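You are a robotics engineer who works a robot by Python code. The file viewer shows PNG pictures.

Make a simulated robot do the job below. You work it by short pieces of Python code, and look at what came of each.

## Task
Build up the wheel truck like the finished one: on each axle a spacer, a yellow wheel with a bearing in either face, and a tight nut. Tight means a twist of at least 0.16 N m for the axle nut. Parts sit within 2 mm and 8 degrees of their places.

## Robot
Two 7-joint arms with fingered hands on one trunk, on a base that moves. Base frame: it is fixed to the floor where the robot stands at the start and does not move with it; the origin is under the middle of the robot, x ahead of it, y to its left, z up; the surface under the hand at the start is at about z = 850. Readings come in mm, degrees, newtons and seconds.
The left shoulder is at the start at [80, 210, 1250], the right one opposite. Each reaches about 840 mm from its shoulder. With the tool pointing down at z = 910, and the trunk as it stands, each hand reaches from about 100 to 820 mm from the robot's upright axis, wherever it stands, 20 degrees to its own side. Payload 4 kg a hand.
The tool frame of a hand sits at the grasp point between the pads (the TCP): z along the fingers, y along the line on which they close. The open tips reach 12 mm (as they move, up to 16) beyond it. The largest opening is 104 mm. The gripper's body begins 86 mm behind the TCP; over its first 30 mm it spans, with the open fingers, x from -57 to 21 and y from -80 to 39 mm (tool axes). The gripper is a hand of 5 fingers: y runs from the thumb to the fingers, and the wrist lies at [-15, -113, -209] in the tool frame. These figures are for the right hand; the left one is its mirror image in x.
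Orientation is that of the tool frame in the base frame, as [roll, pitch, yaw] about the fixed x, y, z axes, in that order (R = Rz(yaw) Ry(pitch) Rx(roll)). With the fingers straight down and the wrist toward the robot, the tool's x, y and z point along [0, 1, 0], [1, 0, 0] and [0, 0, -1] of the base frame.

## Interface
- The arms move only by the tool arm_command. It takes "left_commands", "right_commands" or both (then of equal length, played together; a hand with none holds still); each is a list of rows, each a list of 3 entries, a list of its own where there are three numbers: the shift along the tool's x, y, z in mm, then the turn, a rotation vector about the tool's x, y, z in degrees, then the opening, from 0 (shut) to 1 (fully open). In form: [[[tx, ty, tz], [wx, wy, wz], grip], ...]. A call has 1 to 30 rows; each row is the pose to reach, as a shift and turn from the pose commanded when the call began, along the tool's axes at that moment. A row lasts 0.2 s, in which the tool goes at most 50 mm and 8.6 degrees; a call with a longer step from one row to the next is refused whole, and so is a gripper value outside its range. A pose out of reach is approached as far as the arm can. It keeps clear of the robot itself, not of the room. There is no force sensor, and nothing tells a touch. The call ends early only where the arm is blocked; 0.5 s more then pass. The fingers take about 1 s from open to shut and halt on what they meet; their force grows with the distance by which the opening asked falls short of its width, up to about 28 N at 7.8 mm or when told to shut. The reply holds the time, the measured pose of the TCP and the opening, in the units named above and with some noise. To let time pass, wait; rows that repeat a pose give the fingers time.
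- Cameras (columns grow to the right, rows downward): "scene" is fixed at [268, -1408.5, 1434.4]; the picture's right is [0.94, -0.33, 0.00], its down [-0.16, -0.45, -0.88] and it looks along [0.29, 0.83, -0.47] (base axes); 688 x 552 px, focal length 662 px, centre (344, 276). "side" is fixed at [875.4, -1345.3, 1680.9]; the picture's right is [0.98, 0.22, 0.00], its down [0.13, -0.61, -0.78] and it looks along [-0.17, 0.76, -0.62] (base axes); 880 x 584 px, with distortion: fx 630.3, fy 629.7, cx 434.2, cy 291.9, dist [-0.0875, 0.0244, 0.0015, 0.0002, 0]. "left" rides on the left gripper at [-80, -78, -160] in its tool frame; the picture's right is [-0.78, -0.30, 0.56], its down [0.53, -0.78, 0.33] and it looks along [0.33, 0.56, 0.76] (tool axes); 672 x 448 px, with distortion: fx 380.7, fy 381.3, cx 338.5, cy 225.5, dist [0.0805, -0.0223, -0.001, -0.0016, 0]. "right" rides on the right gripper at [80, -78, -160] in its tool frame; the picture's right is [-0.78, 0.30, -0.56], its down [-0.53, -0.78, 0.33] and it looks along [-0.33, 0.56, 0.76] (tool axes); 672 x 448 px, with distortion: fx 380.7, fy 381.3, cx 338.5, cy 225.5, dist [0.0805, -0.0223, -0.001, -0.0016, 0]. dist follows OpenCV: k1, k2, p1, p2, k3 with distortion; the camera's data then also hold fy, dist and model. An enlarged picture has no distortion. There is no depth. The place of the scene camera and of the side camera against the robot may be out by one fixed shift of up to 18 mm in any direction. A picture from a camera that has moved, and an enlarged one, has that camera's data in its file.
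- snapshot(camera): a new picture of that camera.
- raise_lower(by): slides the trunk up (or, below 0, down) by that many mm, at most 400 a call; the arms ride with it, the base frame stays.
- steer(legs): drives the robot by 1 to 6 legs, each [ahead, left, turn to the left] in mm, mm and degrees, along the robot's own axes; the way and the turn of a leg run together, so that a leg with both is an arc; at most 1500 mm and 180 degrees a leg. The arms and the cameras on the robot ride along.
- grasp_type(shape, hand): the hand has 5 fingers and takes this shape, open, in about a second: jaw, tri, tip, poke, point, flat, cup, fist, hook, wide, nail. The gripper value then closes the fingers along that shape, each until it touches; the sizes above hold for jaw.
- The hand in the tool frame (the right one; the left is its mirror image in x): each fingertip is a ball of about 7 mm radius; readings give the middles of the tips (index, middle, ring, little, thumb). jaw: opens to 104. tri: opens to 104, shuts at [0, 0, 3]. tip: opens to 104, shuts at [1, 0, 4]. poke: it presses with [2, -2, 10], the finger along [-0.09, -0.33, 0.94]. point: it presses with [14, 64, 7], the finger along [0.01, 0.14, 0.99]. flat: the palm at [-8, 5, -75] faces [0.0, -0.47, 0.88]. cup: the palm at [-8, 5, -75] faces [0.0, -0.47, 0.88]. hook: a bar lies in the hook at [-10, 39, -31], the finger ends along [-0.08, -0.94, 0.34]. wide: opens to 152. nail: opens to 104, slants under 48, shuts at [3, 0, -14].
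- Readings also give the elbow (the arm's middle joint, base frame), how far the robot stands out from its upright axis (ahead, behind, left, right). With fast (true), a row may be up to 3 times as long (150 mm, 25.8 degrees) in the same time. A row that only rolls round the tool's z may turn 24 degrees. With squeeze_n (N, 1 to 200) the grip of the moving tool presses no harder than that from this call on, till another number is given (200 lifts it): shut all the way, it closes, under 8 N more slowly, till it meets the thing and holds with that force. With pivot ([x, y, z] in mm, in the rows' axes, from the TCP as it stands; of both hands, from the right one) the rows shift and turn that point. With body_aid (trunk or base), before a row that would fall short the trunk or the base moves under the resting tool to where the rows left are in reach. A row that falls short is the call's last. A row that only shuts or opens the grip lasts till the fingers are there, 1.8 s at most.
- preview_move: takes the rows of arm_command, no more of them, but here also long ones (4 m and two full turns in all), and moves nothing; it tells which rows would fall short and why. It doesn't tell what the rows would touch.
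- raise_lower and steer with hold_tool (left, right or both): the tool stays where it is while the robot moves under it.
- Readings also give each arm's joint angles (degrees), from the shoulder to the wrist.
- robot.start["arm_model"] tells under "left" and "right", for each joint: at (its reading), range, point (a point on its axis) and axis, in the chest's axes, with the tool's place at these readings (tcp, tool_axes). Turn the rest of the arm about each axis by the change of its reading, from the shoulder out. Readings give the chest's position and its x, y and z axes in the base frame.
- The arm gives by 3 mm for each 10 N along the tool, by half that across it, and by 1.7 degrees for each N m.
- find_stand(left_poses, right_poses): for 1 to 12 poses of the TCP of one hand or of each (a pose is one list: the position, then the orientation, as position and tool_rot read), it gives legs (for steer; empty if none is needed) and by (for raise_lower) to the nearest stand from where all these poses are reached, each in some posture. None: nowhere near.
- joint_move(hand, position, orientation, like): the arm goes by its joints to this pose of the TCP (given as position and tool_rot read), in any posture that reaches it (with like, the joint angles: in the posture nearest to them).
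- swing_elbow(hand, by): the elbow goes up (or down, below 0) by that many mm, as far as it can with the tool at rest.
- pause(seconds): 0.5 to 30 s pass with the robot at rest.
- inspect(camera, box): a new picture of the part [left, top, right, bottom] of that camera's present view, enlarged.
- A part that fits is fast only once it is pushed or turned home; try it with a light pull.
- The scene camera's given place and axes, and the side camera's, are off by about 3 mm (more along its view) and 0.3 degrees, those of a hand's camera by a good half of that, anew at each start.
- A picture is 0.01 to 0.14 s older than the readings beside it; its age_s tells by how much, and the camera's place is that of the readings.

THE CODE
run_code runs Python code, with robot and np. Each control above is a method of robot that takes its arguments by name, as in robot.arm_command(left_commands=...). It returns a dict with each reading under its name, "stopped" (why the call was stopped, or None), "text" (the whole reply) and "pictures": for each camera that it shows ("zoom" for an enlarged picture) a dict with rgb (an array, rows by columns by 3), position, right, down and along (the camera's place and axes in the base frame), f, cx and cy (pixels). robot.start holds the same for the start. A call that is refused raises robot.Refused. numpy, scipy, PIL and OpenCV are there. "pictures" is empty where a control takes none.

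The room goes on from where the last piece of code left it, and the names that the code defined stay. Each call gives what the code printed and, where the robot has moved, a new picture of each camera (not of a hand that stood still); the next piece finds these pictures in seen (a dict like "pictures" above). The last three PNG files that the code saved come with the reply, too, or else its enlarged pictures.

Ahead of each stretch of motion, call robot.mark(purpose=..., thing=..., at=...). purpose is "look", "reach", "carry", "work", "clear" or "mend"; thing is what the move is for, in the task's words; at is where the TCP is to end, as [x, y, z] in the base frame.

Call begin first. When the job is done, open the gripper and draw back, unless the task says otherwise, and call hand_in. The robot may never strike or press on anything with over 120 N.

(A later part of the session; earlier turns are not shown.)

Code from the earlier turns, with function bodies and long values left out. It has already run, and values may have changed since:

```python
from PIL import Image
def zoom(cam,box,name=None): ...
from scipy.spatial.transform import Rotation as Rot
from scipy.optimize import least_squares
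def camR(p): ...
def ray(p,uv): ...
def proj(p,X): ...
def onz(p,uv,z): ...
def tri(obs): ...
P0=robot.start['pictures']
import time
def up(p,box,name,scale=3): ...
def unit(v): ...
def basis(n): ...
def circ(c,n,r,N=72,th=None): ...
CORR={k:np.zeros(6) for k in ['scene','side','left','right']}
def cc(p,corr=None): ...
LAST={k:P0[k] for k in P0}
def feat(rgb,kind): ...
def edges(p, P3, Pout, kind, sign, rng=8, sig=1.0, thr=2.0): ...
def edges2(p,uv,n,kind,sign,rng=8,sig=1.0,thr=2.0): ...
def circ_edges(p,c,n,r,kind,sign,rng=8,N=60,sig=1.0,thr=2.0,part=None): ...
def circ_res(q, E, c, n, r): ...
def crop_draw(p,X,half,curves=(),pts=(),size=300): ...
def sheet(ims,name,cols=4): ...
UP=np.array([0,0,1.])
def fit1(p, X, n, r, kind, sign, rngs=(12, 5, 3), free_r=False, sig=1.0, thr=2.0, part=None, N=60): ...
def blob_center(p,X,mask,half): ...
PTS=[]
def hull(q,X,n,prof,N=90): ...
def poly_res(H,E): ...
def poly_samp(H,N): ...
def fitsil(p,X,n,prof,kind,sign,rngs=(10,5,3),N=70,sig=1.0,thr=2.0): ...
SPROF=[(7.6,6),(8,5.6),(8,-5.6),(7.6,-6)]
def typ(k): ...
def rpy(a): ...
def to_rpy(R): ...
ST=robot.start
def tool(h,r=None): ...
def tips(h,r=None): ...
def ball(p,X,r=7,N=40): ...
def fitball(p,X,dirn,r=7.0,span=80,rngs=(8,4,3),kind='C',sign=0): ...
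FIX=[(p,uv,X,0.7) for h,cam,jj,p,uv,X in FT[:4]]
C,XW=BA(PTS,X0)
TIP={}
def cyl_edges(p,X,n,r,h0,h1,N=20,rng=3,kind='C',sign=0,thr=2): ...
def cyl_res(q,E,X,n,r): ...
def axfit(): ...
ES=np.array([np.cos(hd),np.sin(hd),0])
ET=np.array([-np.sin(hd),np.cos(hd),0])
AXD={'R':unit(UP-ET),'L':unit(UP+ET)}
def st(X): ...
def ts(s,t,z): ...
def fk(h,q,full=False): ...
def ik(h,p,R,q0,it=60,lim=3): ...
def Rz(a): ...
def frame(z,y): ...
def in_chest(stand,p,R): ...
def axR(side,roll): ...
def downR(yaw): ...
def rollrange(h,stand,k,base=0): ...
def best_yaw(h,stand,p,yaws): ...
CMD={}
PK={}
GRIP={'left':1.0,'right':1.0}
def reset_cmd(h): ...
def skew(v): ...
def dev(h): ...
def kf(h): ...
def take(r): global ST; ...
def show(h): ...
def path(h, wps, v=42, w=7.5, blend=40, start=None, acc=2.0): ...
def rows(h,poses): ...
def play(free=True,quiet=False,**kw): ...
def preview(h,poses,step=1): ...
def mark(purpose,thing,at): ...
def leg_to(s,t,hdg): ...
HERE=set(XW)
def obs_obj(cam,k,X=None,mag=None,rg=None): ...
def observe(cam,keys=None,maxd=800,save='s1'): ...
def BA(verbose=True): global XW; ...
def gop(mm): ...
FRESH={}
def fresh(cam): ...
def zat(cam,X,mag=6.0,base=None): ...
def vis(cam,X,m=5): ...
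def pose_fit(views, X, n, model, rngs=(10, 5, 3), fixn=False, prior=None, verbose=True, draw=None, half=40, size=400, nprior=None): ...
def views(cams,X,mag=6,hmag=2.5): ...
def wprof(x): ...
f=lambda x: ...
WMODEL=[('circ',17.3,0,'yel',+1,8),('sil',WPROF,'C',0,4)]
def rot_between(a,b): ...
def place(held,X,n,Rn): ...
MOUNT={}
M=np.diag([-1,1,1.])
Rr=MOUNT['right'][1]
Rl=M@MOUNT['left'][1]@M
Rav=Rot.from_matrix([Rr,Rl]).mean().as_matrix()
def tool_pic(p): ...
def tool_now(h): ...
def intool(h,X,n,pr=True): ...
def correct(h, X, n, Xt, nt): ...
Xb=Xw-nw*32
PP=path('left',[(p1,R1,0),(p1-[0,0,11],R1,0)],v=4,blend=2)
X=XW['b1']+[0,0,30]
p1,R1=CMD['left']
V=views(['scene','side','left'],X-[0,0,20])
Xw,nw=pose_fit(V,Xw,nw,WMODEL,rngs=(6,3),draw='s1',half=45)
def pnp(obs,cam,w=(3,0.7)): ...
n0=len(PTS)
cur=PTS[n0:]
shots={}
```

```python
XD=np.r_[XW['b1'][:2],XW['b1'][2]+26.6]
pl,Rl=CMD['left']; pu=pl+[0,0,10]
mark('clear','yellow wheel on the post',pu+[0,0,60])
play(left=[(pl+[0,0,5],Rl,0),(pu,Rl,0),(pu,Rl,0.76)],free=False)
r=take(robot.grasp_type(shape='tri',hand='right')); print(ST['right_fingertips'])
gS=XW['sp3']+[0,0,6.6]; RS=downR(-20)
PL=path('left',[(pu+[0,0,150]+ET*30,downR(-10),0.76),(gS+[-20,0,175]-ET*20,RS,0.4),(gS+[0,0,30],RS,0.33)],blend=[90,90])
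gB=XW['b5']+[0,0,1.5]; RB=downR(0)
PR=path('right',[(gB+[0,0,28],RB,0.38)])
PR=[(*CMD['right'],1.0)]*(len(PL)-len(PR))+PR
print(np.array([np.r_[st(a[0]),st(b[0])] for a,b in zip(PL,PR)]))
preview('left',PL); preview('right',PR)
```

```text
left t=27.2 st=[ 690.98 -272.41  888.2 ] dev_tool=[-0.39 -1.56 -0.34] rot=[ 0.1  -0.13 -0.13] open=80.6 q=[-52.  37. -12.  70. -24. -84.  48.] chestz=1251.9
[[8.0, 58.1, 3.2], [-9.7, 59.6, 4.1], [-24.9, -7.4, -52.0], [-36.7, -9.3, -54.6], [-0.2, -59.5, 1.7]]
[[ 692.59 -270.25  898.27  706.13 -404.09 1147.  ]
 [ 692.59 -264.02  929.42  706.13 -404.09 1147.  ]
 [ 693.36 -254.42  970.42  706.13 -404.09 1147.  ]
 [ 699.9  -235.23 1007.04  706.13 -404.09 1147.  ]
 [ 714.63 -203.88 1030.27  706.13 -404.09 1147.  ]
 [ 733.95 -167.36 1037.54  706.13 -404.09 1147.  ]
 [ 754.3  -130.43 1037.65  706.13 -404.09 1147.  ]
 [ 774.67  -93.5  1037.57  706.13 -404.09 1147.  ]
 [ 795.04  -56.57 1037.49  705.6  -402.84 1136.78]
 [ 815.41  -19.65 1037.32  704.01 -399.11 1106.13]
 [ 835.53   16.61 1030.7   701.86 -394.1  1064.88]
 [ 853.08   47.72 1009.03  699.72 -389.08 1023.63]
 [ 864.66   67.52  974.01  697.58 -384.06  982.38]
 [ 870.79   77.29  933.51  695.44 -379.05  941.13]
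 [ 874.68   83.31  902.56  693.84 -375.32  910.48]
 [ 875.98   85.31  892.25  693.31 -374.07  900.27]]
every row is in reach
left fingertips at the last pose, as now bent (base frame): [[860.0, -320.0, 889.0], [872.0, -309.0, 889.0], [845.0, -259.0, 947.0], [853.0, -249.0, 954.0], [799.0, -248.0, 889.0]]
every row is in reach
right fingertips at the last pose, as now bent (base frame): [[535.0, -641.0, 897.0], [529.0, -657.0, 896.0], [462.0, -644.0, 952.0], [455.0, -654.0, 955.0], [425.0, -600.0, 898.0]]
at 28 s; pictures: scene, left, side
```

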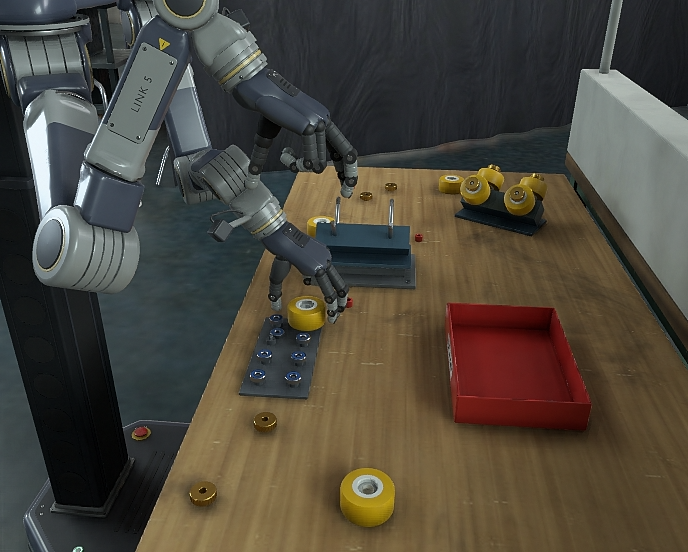

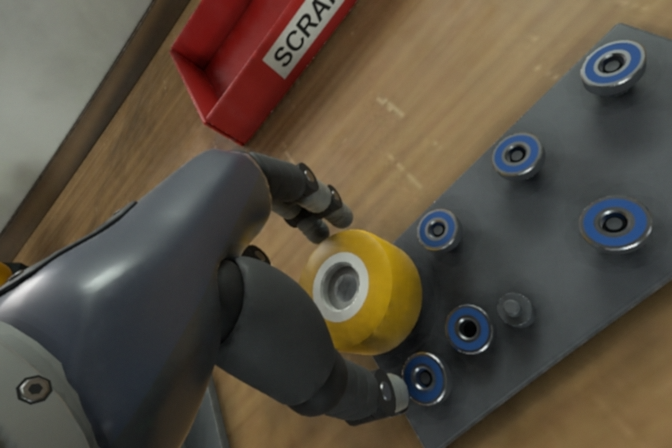

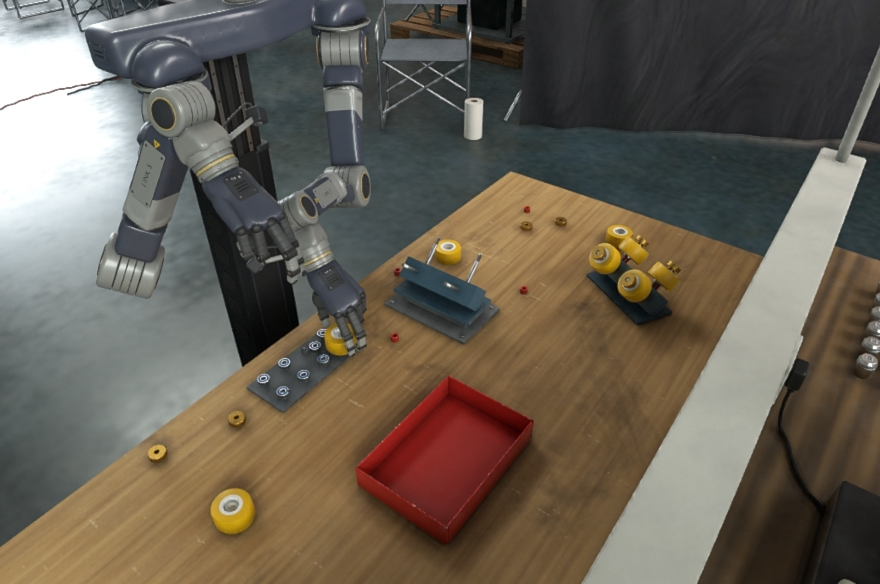

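```python
mark('reach','spacer (left hand) and bearing (right hand)',PR[-1][0])
play(left=PL,right=PR)
for h in GRIP: print(ST[h+'_fingertips'])
observe('right'); observe('left',['sp3'])
Image.new('RGB',(8,8)).save('z.png')
```

```text
left t=32.5 st=[876.5   85.94 892.9 ] dev_tool=[ 0.76  0.28 -0.65] rot=[-0.3  -0.2  -0.12] open=35.8 q=[ -5.  32.  10.  77.   9. -75. -23.] chestz=1251.5
right t=32.5 st=[ 693.68 -372.51  900.9 ] dev_tool=[ 1.56  0.38 -0.63] rot=[-0.3   0.2  -0.22] open=38.8 q=[ 97.  19. -84. 114.  24. -78.  -4.] chestz=1251.5
[[-8.6, 23.5, 3.8], [9.3, 24.4, 4.1], [25.0, -6.7, -55.1], [35.6, -7.9, -62.1], [-0.1, -25.3, 2.7]]
[[9.4, 26.7, 4.2], [-9.0, 27.0, 4.1], [-24.7, -7.4, -55.8], [-37.2, -7.9, -61.8], [0.0, -26.8, 3.4]]
b0 [-0.42  0.47 -0.06]; b2 [-0.35  0.63 -0.12]; b3 [-0.45  0.79 -0.39]; b4 [-0.19  0.91 -0.4 ]; b5 [-0.35  0.88 -0.56]; sp1 [-0.79  0.36 -0.58]; 
sp3 [-1.11 -0.25 -0.63];
at 32 s; pictures: scene, right, left, side, z.png
```

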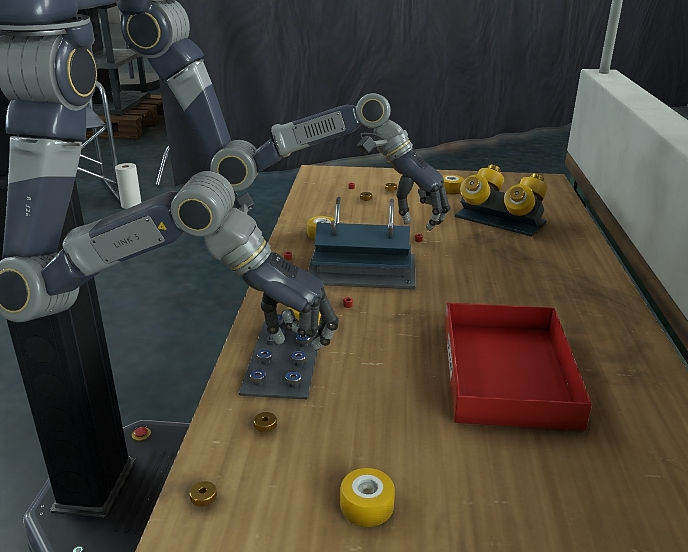

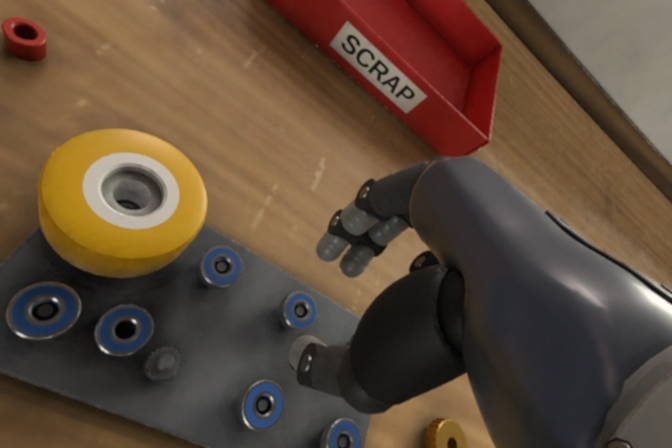

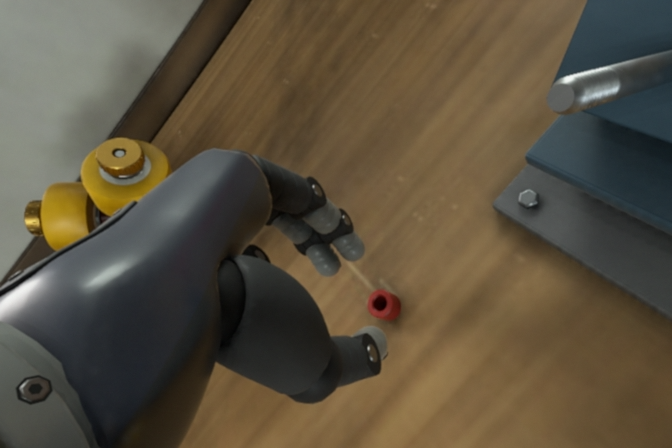

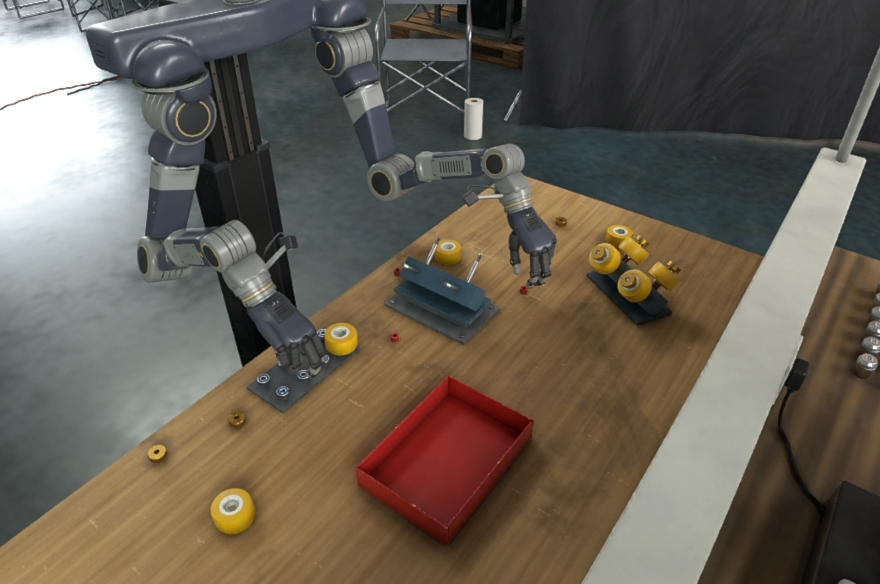

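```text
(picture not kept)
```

```python
import inspect as _i
MOUNT['right']=(np.array([80,-78,-160.]),Rav); MOUNT['left']=(np.array([-80,-78,-160.]),M@Rav@M)
SHOT=np.array([.45,.45,.45,.06,.06,.06])
def BA(verbose=True):
    names=sorted(set(k for k,_,_ in PTS)); types=sorted(set(typ(k) for k in names)); cams=['scene','side','left','right']
    shots=sorted(set((p['cam'],p.get('clock',0)) for k,p,_ in PTS if p['cam'] in GRIP)); si={s:i for i,s in enumerate(shots)}
    nt=len(types); o1=27+nt; o2=o1+2*len(names)
    x0=np.r_[np.ravel([CORR[c] for c in cams]),np.zeros(3),[np.mean([XW[k][2] for k in names if typ(k)==t]) for t in types],np.ravel([XW[k][:2] for k in names]),np.zeros(6*len(shots))]
    gi=np.array([cams.index(p['cam']) for k,p,_ in PTS]); sh=np.array([si.get((p['cam'],p.get('clock',0)),-1) for k,p,_ in PTS]); ni=np.array([names.index(k) for k,_,_ in PTS]); ti=np.array([types.index(typ(k)) for k in names])
    pos=np.array([p['position'] for _,p,_ in PTS]); RR=np.array([camR(cc(p,np.zeros(6))) for _,p,_ in PTS]); xy=np.array([[(uv[0]-p['cx'])/p['f'],(uv[1]-p['cy'])/p['f']] for _,p,uv in PTS])
    sg=np.array([(0.2 if k[0]=='n' else 0.04 if p['cam'] in('scene','side') else 0.06) for k,p,_ in PTS])
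    def un(x):
        C=x[:24].reshape(4,6).copy()
        for i in(0,1): C[i,:3]+=camR(P0[cams[i]])@x[24:27]
        return C,np.c_[x[o1:o2].reshape(-1,2),x[27:o1][ti]]
    def f(x):
        C,X=un(x); Sx=np.vstack([x[o2:].reshape(-1,6),np.zeros(6)]); c=C[gi]+Sx[sh]
        Y=np.einsum('nij,nj->ni',RR,X[ni]-pos)-c[:,:3]; Y=Rot.from_rotvec(-np.radians(c[:,3:])).apply(Y)
        r=[((Y[:,:2]/Y[:,2:]-xy)*Y[:,2:]/sg[:,None]).ravel()]
        for p,uv,Xf,s in FIX:
            q=cc(p,C[cams.index(p['cam'])]); r.append((proj(q,Xf)-uv)*np.linalg.norm(Xf-q['position'])/q['f']/s)
        r.append([(x[27+types.index('s')]-856)/0.5,(np.linalg.norm(X[names.index('b1')]-X[names.index('b7')])-150)/0.05])
        r.append((x[:24].reshape(4,6)/np.outer([1,1,.55,.55],[2,2,4,.25,.25,.25])).ravel()); r.append(x[24:27]/9)
        r.append((x[o2:].reshape(-1,6)/SHOT).ravel()); return np.concatenate(r)
    s=least_squares(f,x0,loss='soft_l1',f_scale=2); C,X=un(s.x); sd=np.sqrt(np.diag(np.linalg.inv(s.jac.T@s.jac)))
    old={k:XW[k].copy() for k in names}
    for i,c in enumerate(cams): CORR[c]=C[i]
    for i,k in enumerate(names): XW[k]=X[i]
    A=np.array([old[k] for k in names]); B=X; ma,mb=A.mean(0),B.mean(0); Rr=Rot.align_vectors(B-mb,A-ma)[0]; sc=np.sqrt(((B-mb)**2).sum()/((A-ma)**2).sum())
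    for k in TIP: TIP[k]=mb+sc*Rr.apply(TIP[k]-ma)
    if verbose:
        for i,c in enumerate(cams): print(c,C[i],'sd',sd[6*i:6*i+6])
        print('z',np.round(s.x[27:o1],2),'sd',sd[27].round(2),'xy sd',sd[o1:o1+2],'moved',mb-ma,'scale',round(sc,5))
        print('shots',shots,'\n',np.round(s.x[o2:].reshape(-1,6),2)); print('obs rms',s.fun[:2*len(PTS)].std().round(2),np.abs(s.fun[:2*len(PTS)]).max().round(1))
PTS+=cur
BA()
def true_tool(h):
    ob=[o for o in PTS if o[1]['cam']==h and o[1].get('clock')==ST['clock']]
    x,sd,rm=pnp(ob,h,(0.45,0.06)); p=ob[0][1]; a,b=tool_pic(p); q=cc(p,CORR[h]+x); q0=cc(p); T=camR(q).T@camR(q0)
    return q['position']+T@(a-q0['position']),T@b
def kf_pose(h,pose,sp=0.3,sr=0.2):
    z=np.r_[pose[0]-CMD[h][0],Rot.from_matrix(pose[1]@CMD[h][1].T).as_rotvec()]; Rm=np.diag([sp**2]*3+[np.radians(sr)**2]*3); K=PK[h]@np.linalg.inv(PK[h]+Rm); d=K@z
    PK[h]=(np.eye(6)-K)@PK[h]; CMD[h]=(CMD[h][0]+d[:3],Rot.from_rotvec(d[3:]).as_matrix()@CMD[h][1])
for h in GRIP:
    tt=true_tool(h); print(h,'true',st(tt[0]),'pic',st(tool_pic(LAST[h])[0]),'read',st(tool(h)[0]),'cmd',st(CMD[h][0]),np.degrees(Rot.from_matrix(CMD[h][1].T@tt[1]).as_rotvec()))
    kf_pose(h,tt)
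Image.new('RGB',(8,8)).save('z.png')
```

```text
scene [-0.64 -0.2  14.11  0.1   0.18 -0.46] sd [1.53 1.52 2.73 0.01 0.03 0.02]
side [ 3.26 -3.65  6.61  0.07 -0.12  0.07] sd [1.57 1.49 2.71 0.01 0.03 0.02]
left [-2.21  1.34  0.05  0.03  0.04 -0.03] sd [0.41 0.47 0.39 0.05 0.05 0.04]
right [ 2.23 -1.35 -0.74 -0.   -0.09 -0.07] sd [0.51 0.4  0.39 0.05 0.05 0.04]
z [870.66 862.61 863.3  855.54 881.55] sd 0.34 xy sd [0.33 0.43] moved [ 0.   -0.01 -0.11] scale 1.00055
shots [('left', 0), ('left', 4.7), ('left', 10.1), ('left', 22.6), ('left', 25.3), ('left', 32.5), ('right', 0), ('right', 4.7), ('right', 19.6), ('right', 32.5)] 
 [[-0.2   0.38 -0.16  0.04  0.   -0.01]
 [-0.06  0.02  0.19 -0.04 -0.   -0.06]
 [ 0.47 -0.08 -0.03  0.    0.03 -0.01]
 [ 0.32  0.09 -0.4  -0.01  0.03  0.05]
 [-0.18 -0.17  0.32  0.01 -0.01  0.01]
 [-0.71 -0.02  0.07  0.   -0.04  0.01]
 [-0.27 -0.19  0.08 -0.06  0.01 -0.01]
 [ 0.21  0.07 -0.04  0.03 -0.02  0.  ]
 [-0.28  0.14  0.26  0.   -0.01 -0.01]
 [ 0.77 -0.22 -0.35  0.03  0.01  0.01]]
obs rms 0.39 1.3
left true [875.22  85.74 892.42] pic [874.69  85.22 892.  ] read [876.5   85.94 892.9 ] cmd [876.29  85.57 892.68] [-0.02 -0.18 -0.03]
right true [ 693.75 -372.77  898.6 ] pic [ 693.45 -372.43  897.8 ] read [ 693.68 -372.51  900.9 ] cmd [ 693.74 -372.71  900.69] [-0.05 -0.02 -0.07]
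at 32 s; pictures: z.png
```

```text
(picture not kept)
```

```python
print(robot.snapshot(camera='right').keys())
SM={'left':[],'right':[]}
for i in range(4):
    take(robot.pause(seconds=0.5))
    for h in GRIP:
        p,R=tool(h); pp,Rp=tool_now(h); q=cc(LAST[h],np.zeros(6)); SM[h].append(np.r_[st(p),st(pp),R.T@(q['position']-p),np.degrees(Rot.from_matrix(R.T@Rp).as_rotvec())])
    print(ST['chest position'])
for h in GRIP: print(h); print(np.array(SM[h]))
```

```text
dict_keys(['stopped', 'text', 'taken', 'pictures'])
[219.2, -176.5, 1251.5]
[219.2, -176.5, 1251.5]
[219.2, -176.5, 1251.5]
[219.2, -176.5, 1251.5]
left
[[ 876.63   85.89  893.1   874.86   85.15  892.11  -81.05  -79.21 -159.24    0.08   -0.08    0.01]
 [ 876.63   85.89  893.    874.85   85.16  892.11  -81.05  -79.21 -159.34    0.08   -0.08    0.01]
 [ 876.63   85.89  893.    874.83   85.16  892.    -81.05  -79.49 -159.1     0.09    0.02    0.21]
 [ 876.63   85.89  893.    874.83   85.16  892.    -81.05  -79.49 -159.1     0.09    0.02    0.21]]
right
[[ 693.71 -372.83  900.7   693.52 -372.8   897.63   79.89  -78.   -157.1     0.1     0.02   -0.04]
 [ 693.75 -372.92  900.7   693.52 -372.81  897.63   79.98  -78.04 -157.1     0.1     0.02   -0.04]
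 [ 693.71 -372.83  900.7   693.52 -372.8   897.63   79.89  -78.   -157.1     0.1     0.02   -0.04]
 [ 693.71 -372.83  900.7   693.52 -372.79  897.63   79.89  -78.   -157.1     0.09    0.03   -0.04]]
at 34 s; pictures: scene, side
```

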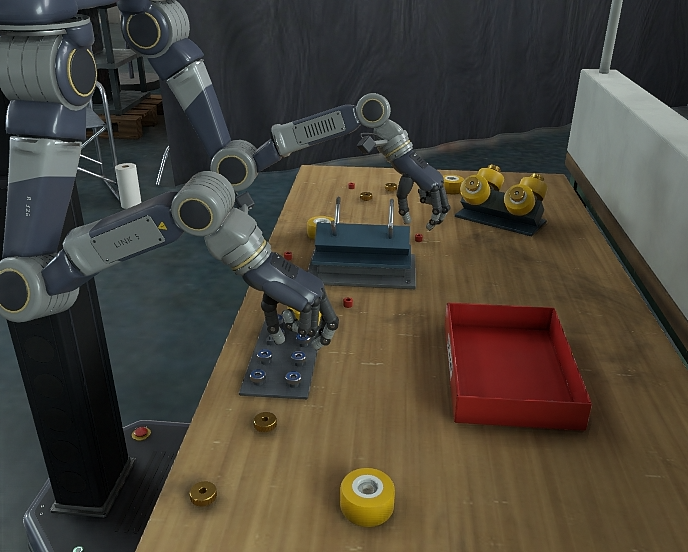

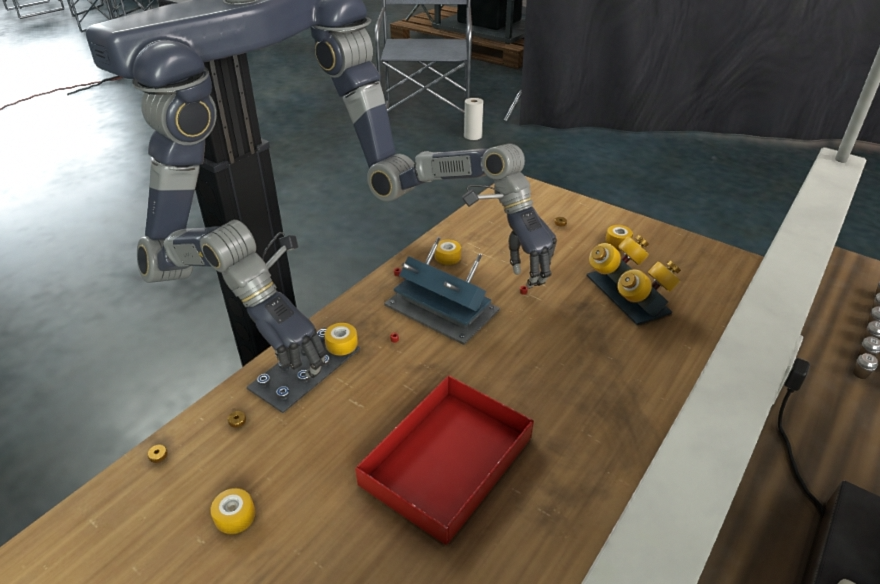

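```python
def tipcheck(h,js=(0,1,4),pose=None,loc=None,half=32,cams=('scene','side'),hand=True):
    p,R=CMD[h] if pose is None else pose; L=np.array(ST[h+'_fingertips']) if loc is None else loc; T=p+L@R.T; ims=[]
    for cam in list(cams)+([h] if hand else []):
        z=zat(cam,p,6 if cam!=h else 3); s=z['f']/((p-z['position'])@z['along'])
        ims.append(crop_draw(z,p+R[:,2]*4,half*s,[ball(z,T[j],7.9 if j==4 else 6.9) for j in js],[],450))
    return ims
sheet(tipcheck('left',half=40)+tipcheck('right',half=40),'s1',3)
```

```text
at 34 s; pictures: s1.png
```

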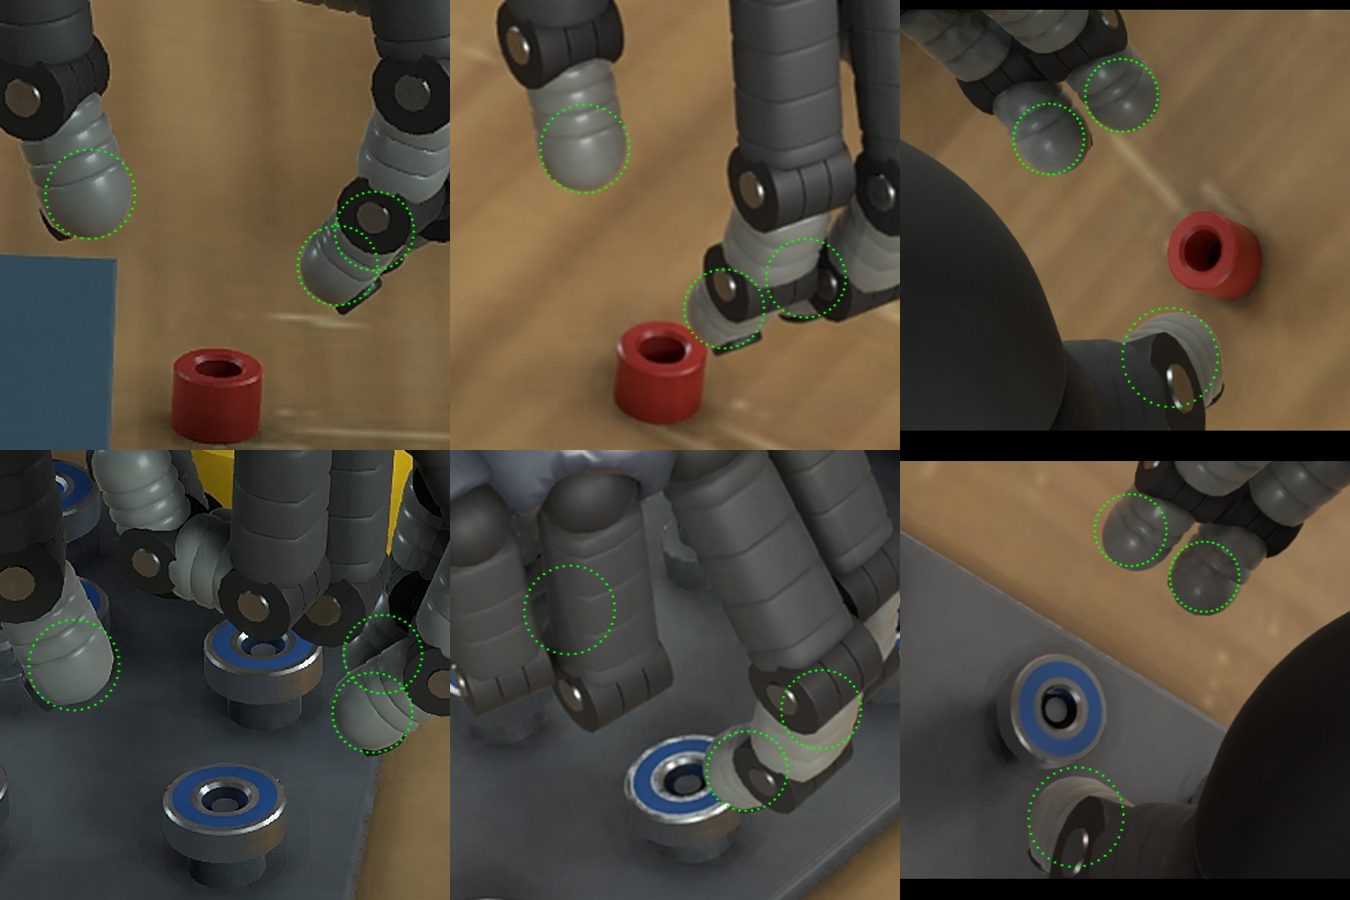

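```python
print(st(CMD['right'][0]),st(CMD['left'][0]))
gS=XW['sp3']+[0,0,6.6]-RS[:,1]*1.9; gB=XW['b5']+[0,0,1.8]-RB[:,1]*1.6
mark('reach','spacer (left hand) and bearing (right hand)',gB)
PL=path('left',[(gS,RS,0.24)],v=14); PR=path('right',[(gB,RB,0.30)],v=14)
play(left=PL,right=PR)
play(left=[(*CMD['left'],0.0)],right=[(*CMD['right'],0.0)],squeeze_n=8,free=False)
for h in GRIP: print(ST[h+'_fingertips'])
sheet(tipcheck('left',js=(),half=28)+tipcheck('right',js=(),half=28),'s1',3)
```

```text
[ 693.76 -372.77  899.38] [875.61  85.71 892.48]
left t=36.0 st=[873.86  85.96 862.9 ] dev_tool=[-0.21 -0.41 -0.77] rot=[-0.1  -0.1   0.08] open=25.1 q=[ -5.  30.  10.  74.  10. -70. -24.] chestz=1252.4
right t=36.0 st=[ 689.   -374.29  874.3 ] dev_tool=[-0.09 -2.65 -1.84] rot=[ 0.   -0.3   0.08] open=28.0 q=[108.  17. -95. 112.  22. -73.  -7.] chestz=1252.4
left t=37.5 st=[874.03  85.82 863.1 ] dev_tool=[-0.24 -0.12 -0.81] rot=[-0.09 -0.1   0.08] open=9.3 q=[ -5.  30.  10.  74.  10. -70. -24.] chestz=1252.4
right t=37.5 st=[ 689.3  -374.48  874.3 ] dev_tool=[-0.23 -1.71 -1.45] rot=[-0.19 -0.26  0.06] open=14.9 q=[108.  17. -95. 112.  22. -73.  -7.] chestz=1252.4
[[-8.9, 9.5, 4.1], [7.7, 9.6, 3.0], [25.2, -7.6, -59.6], [36.2, -7.4, -66.0], [-0.1, -13.8, 1.9]]
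[[9.6, 16.3, 3.6], [-7.6, 15.5, 3.5], [-25.2, -6.6, -61.6], [-36.7, -8.3, -66.3], [-0.3, -14.1, 3.2]]
at 37 s; pictures: scene, right, left, side, s1.png
```

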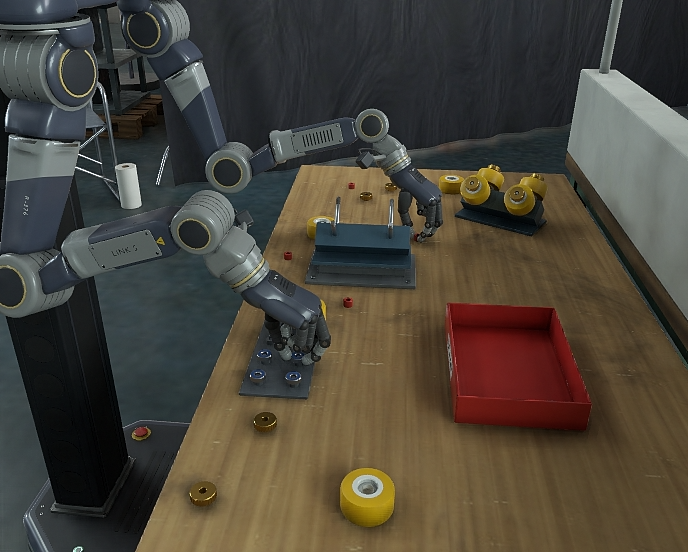

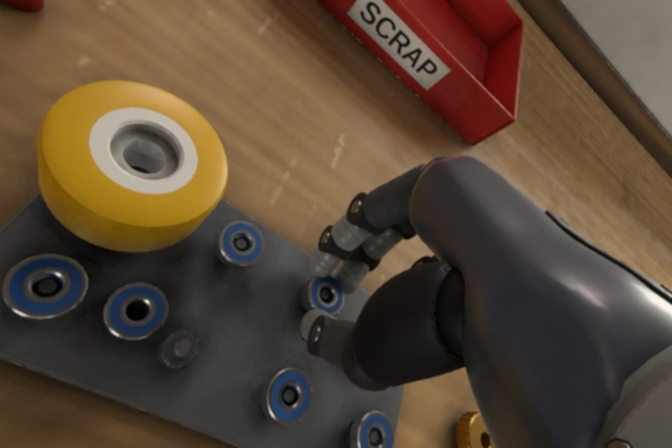

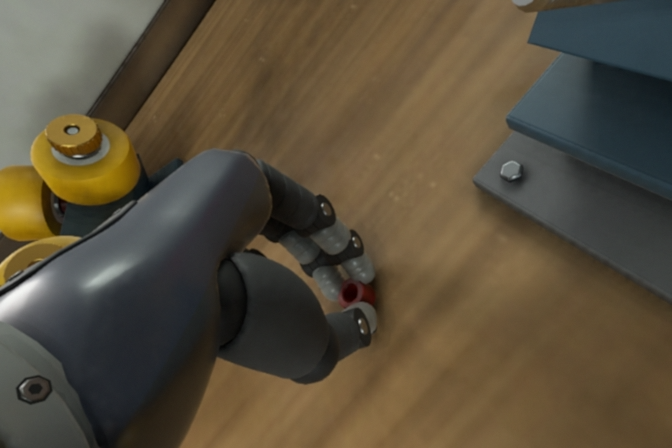

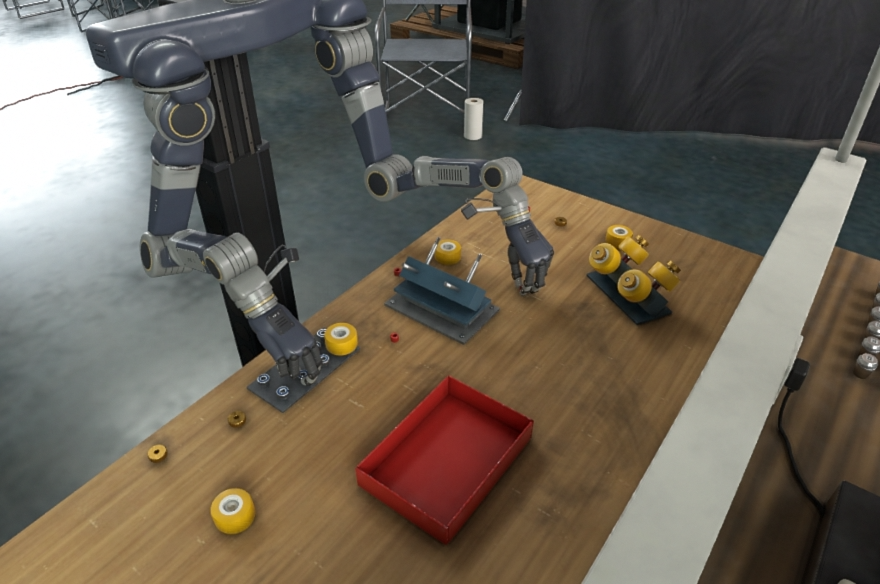

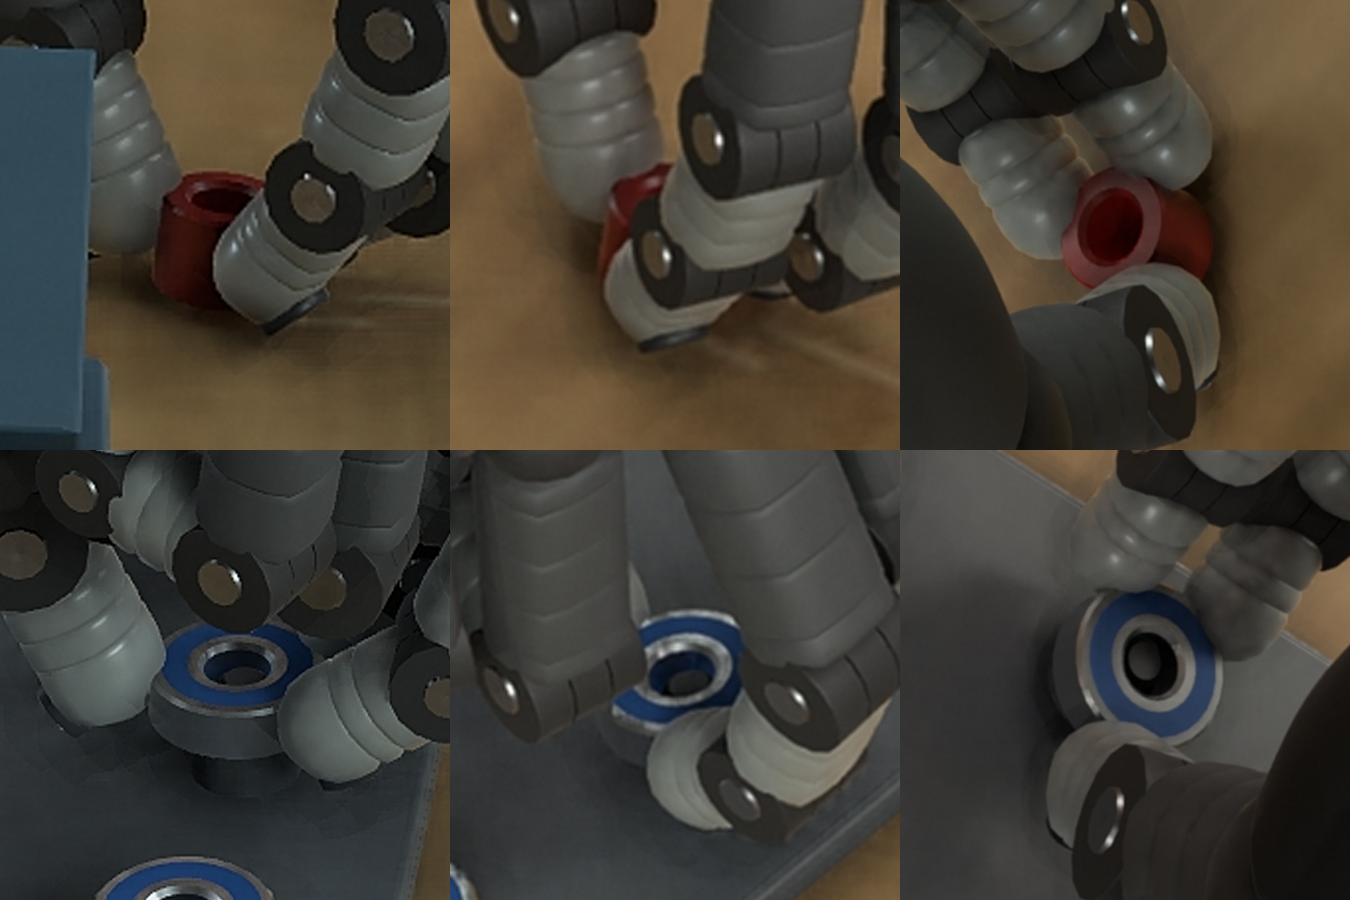

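```python
HERE-={'sp3','b5'}
print(st(ST['right_elbow']),st(ST['left_elbow']))
XD=np.r_[XW['b1'][:2],XW['b1'][2]+26.6]
HS=(np.array([0,1.0,6.5]),np.array([0,0,-1.]))   # spacer middle in the tool
HB=(np.array([0,2.5,1.8]),np.array([0,0,-1.]))   # bearing top in the tool
nL=AXD['L']; ps,Rs=place(HS,TIP['L2']+nL*(6+9),nL,axR('L',0))
pl,Rl=CMD['left']; pr,Rr_=CMD['right']
PL=path('left',[(pl+[0,0,70],downR(-15),0),(ps+nL*45,Rs,0),(ps,Rs,0)],blend=[40,30])
pb,Rb=place(HB,XD+[0,0,7+7],UP,downR(0))
PR=path('right',[(pr+[0,0,58],Rr_,0),(pb+[0,0,16],Rb,0),(pb,Rb,0)],v=25,blend=[35,14])
print(np.array([st(a[0]) for a in PL]));print(np.array([st(a[0]) for a in PR]))
mark('carry','bearing to the wheel, spacer to its axle',pb)
play(left=PL,right=PR)
BPROF=[(10.5,0),(11,-0.5),(11,-6.5),(10.5,-7)]
BMODEL=[('circ',9.35,0,'blue',-1,4),('circ',5.8,0,'blue',+1,4)]
SMODEL=[('sil',SPROF,'red',-1,5)]
p,R=CMD['right']; X=p+R@HB[0]; VB=views(['scene','side','right'],X-[0,0,6],hmag=4)
Xb,nb=pose_fit(VB,X,UP,BMODEL,rngs=(8,4,3),draw='s1',half=30); intool('right',Xb,nb)
p,R=CMD['left']; X=p+R@HS[0]; VS=views(['scene','side','left'],X-nL*6,hmag=4)
Xs,ns=pose_fit(VS,X,nL,SMODEL,rngs=(8,4,3),draw='s2',half=30); intool('left',Xs,ns)
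```

```text
[ 300.06 -359.66  964.7 ] [481.29 119.13 983.3 ]
[[ 874.23   86.    872.8 ]
 [ 873.73   85.65  904.3 ]
 [ 866.22   80.48  938.61]
 [ 857.25   74.3   957.59]
 [ 848.13   68.02  971.76]
 [ 839.     61.73  985.56]
 [ 829.87   55.31  999.23]
 [ 820.75   44.09 1008.11]
 [ 816.67   21.96  994.94]
 [ 816.67   14.53  987.51]]
[[ 691.02 -374.26  879.46]
 [ 691.01 -374.12  899.25]
 [ 690.98 -364.86  922.49]
 [ 690.88 -340.97  930.18]
 [ 690.78 -315.27  929.8 ]
 [ 690.68 -289.58  929.34]
 [ 690.62 -274.53  919.65]
 [ 690.62 -274.23  913.06]]
left t=39.9 st=[816.42  13.52 985.3 ] dev_tool=[ 0.84 -0.25  2.28] rot=[0.26 0.1  0.06] open=8.5 q=[-15.  24.  27.  96.  33. -83.   9.] chestz=1252.2
right t=39.9 st=[ 688.81 -274.92  913.6 ] dev_tool=[-0.7  -1.8  -0.53] rot=[ 0.   -0.4   0.08] open=12.7 q=[ 86.  14. -94. 121.   7. -83.  13.] chestz=1252.2
fit [('scene', 'circ', 41, 51, 0.04), ('scene', 'circ', 60, 60, 0.22), ('side', 'circ', 28, 49, -0.15), ('side', 'circ', 53, 55, 0.33), ('right', 'circ', 21, 46, 0.58), ('right', 'circ', 13, 44, -0.01)]
in tool [-1.63  1.02  1.54] axis tilt [ 1.2  -0.39]
fit [('scene', 'sil', 54, 63, -0.13), ('side', 'sil', 50, 57, -0.17), ('left', 'sil', 8, 26, 0.01)]
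in tool [-0.65  0.87  5.59] axis tilt [-0.59  2.76]
at 40 s; pictures: scene, right, left, side, s1.png, s2.png
```

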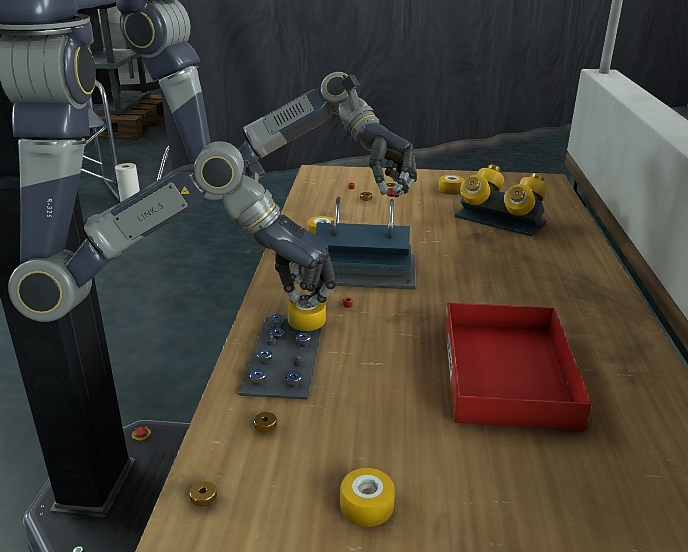

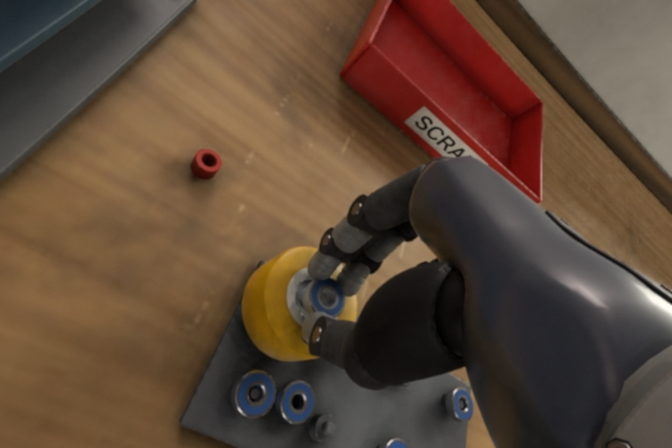

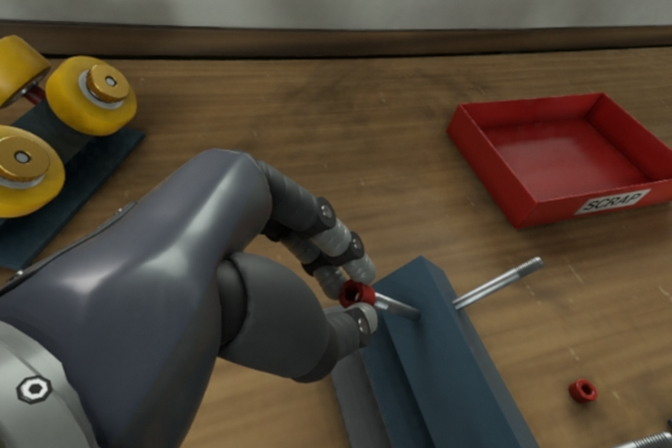

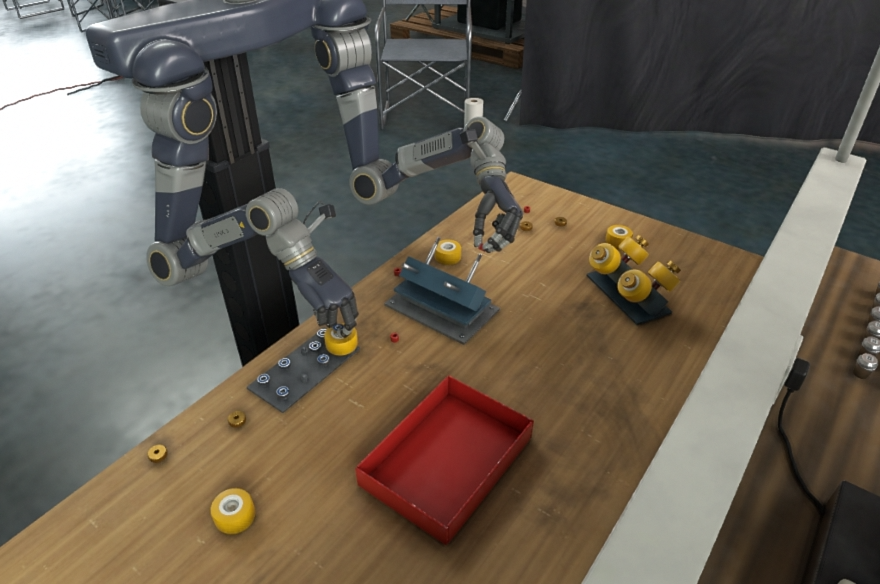

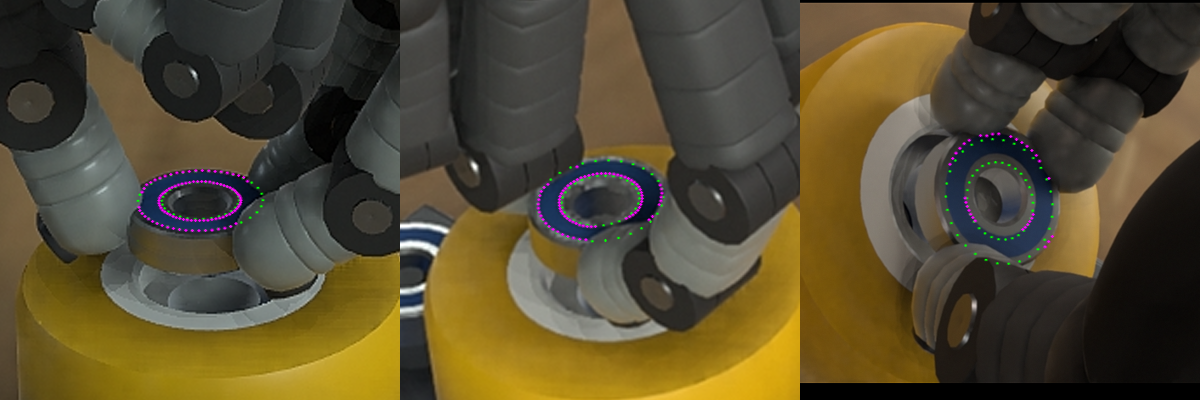

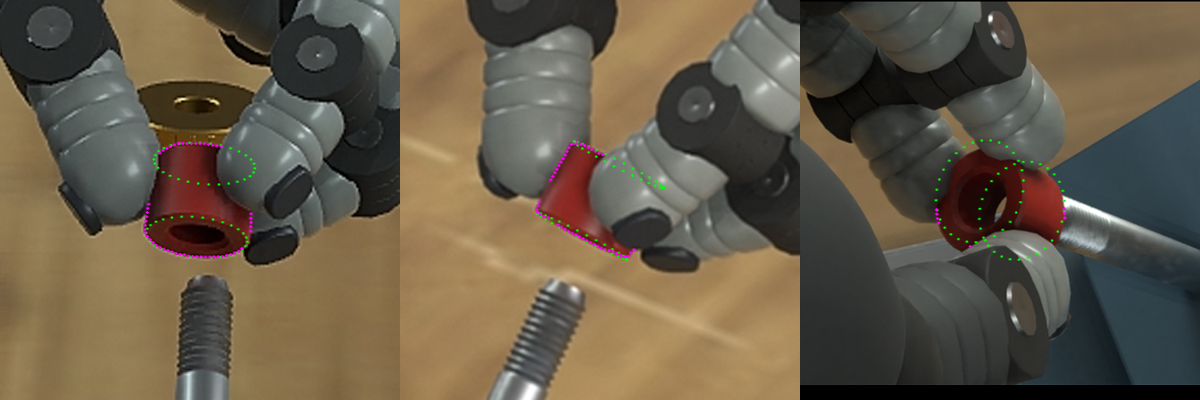

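```python
def pose_fit(views,X,n,model,rngs=(8,4,3),fixn=False,prior=None,verbose=True,draw=None,half=40,size=400,nprior=None,handsd=0.6):
    X=np.array(X,float); n=unit(n); X00=X.copy(); n00=n.copy(); off=np.zeros((len(views),3)); hv=[i for i,p in enumerate(views) if p['cam'] in GRIP]
    for rg in rngs:
        data=[]
        for vi,p in enumerate(views):
            q=cc(p); Xo=X+off[vi]; s=q['f']/((X-q['position'])@q['along']); r_=max(2.5,rg*s/3.3)
            for m in model:
                if m[0]=='circ':
                    if (q['position']-X)@n<0.12*np.linalg.norm(q['position']-X): continue
                    E=circ_edges(p,Xo+n*m[2],n,m[1],m[3],m[4],r_,60,1.0,m[5] if len(m)>5 else 6)
                elif m[0]=='under':
                    if (q['position']-X)@n>-0.12*np.linalg.norm(q['position']-X): continue
                    E=circ_edges(p,Xo+n*m[2],n,m[1],m[3],m[4],r_,60,1.0,m[5] if len(m)>5 else 6)
                else:
                    uv,nn=poly_samp(hull(q,Xo,n,m[1]),90); E,_=edges2(p,uv,nn,m[2],m[3],r_,1.0,m[4] if len(m)>4 else 4)
                if len(E)>5: data.append((p,q,m,E,s,vi))
        a,b=basis(n); nd=len(data)
        def parts(x):
            Xn=X+x[:3]; nn=unit(n+a*x[3]/50+b*x[4]/50) if not fixn else n; o=off.copy()
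            for j,vi in enumerate(hv): o[vi]=off[vi]+x[5+nd+3*j:8+nd+3*j]
            return Xn,nn,o,[((circ_res(q,E,Xn+o[vi]+nn*m[2],nn,m[1]) if m[0]!='sil' else poly_res(hull(q,Xn+o[vi],nn,m[1],60),E))/s-x[5+i]) for i,(p,q,m,E,s,vi) in enumerate(data)]
        def f(x):
            Xn,nn,o,rs=parts(x); r=[np.concatenate(rs),x[5:5+nd]*1.0,x[3:5]*1e-3,o[hv].ravel()*0.12/handsd]
            if prior is not None: r.append(np.dot(prior,Xn-X00)*np.ones(3 if np.ndim(prior)!=1 else 1))
            if nprior is not None: r.append((nn-n00)*50*nprior)
            return np.concatenate(r)
        sol=least_squares(f,np.zeros(5+nd+3*len(hv)),loss='cauchy',f_scale=0.15 if rg<6 else 0.5,diff_step=None,x_scale=1.0,max_nfev=40)
        X,n,off,rs=parts(sol.x)
    if verbose: print('fit',[(p['cam'],m[0],int((np.abs(r)<0.25).sum()),len(r),round(float(sol.x[5+i]),2)) for i,((p,q,m,E,s,vi),r) in enumerate(zip(data,rs))],off[hv])
    if draw:
        ims=[]
        for vi,p in enumerate(views):
            q=cc(p); s=q['f']/((X-q['position'])@q['along']); cur=[]; Xo=X+off[vi]
            for m in model: cur+=[circ(Xo+n*m[2],n,m[1],30)] if m[0]!='sil' else [circ(Xo+n*h,n,r,30) for r,h in (m[1][0],m[1][-1])]
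            hm=np.mean([h for m in model if m[0]=='sil' for r,h in m[1]] or [0])
            ims.append(crop_draw(p,X+n*hm,half*s,cur,[d[3][np.abs(r)<0.25] for d,r in zip(data,rs) if d[0] is p],size))
        sheet(ims,draw,len(ims))
    return X,n
BMODEL=[('circ',9.4,0,'blue',-1,4),('circ',6.05,0,'blue',+1,4)]
Xb,nb=pose_fit(VB,Xb,nb,BMODEL,rngs=(5,3,3),draw='s1',half=30)
Xd,nd_=pose_fit(VB[:2],XD,UP,WMODEL,rngs=(4,3),fixn=True,prior=np.array([0,0,3.])); print('wheel',st(Xd)-st(XD))
print('bearing bottom vs wheel',st(Xb-nb*7)-st(Xd),np.degrees(st(nb)[:2]))
Xs,ns=pose_fit(VS,Xs,ns,SMODEL,rngs=(5,3,3),draw='s2',half=30)
def vs_axle(k,X,n):
    a=AXD[k[0]]; e=np.cross(a,ES); d=X-TIP[k]; print(k,'off s,e,along',np.array([d@ES,d@e,d@a]),'tilt',np.degrees([n@ES,n@e])); return d@a
vs_axle('L2',Xs-ns*6,ns)
```

```text
fit [('scene', 'circ', 42, 50, -0.01), ('scene', 'circ', 60, 60, 0.04), ('side', 'circ', 28, 51, -0.17), ('side', 'circ', 54, 55, 0.11), ('right', 'circ', 47, 52, -0.02), ('right', 'circ', 60, 60, 0.18)] [[ 0.98 -0.23  0.22]]
fit [('scene', 'circ', 30, 39, 0.02), ('scene', 'sil', 63, 69, -0.02), ('side', 'circ', 27, 31, -0.02), ('side', 'sil', 70, 75, -0.04)] []
wheel [-1.02  0.19  0.41]
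bearing bottom vs wheel [-1.74 -0.98  5.63] [0.02 1.38]
fit [('scene', 'sil', 53, 64, -0.14), ('side', 'sil', 50, 57, -0.21), ('left', 'sil', 43, 56, -0.12)] [[-0.54  0.09 -2.27]]
L2 off s,e,along [-1.95  1.06  7.79] tilt [ 3.4  -0.42]
at 40 s; pictures: s1.png, s2.png
```

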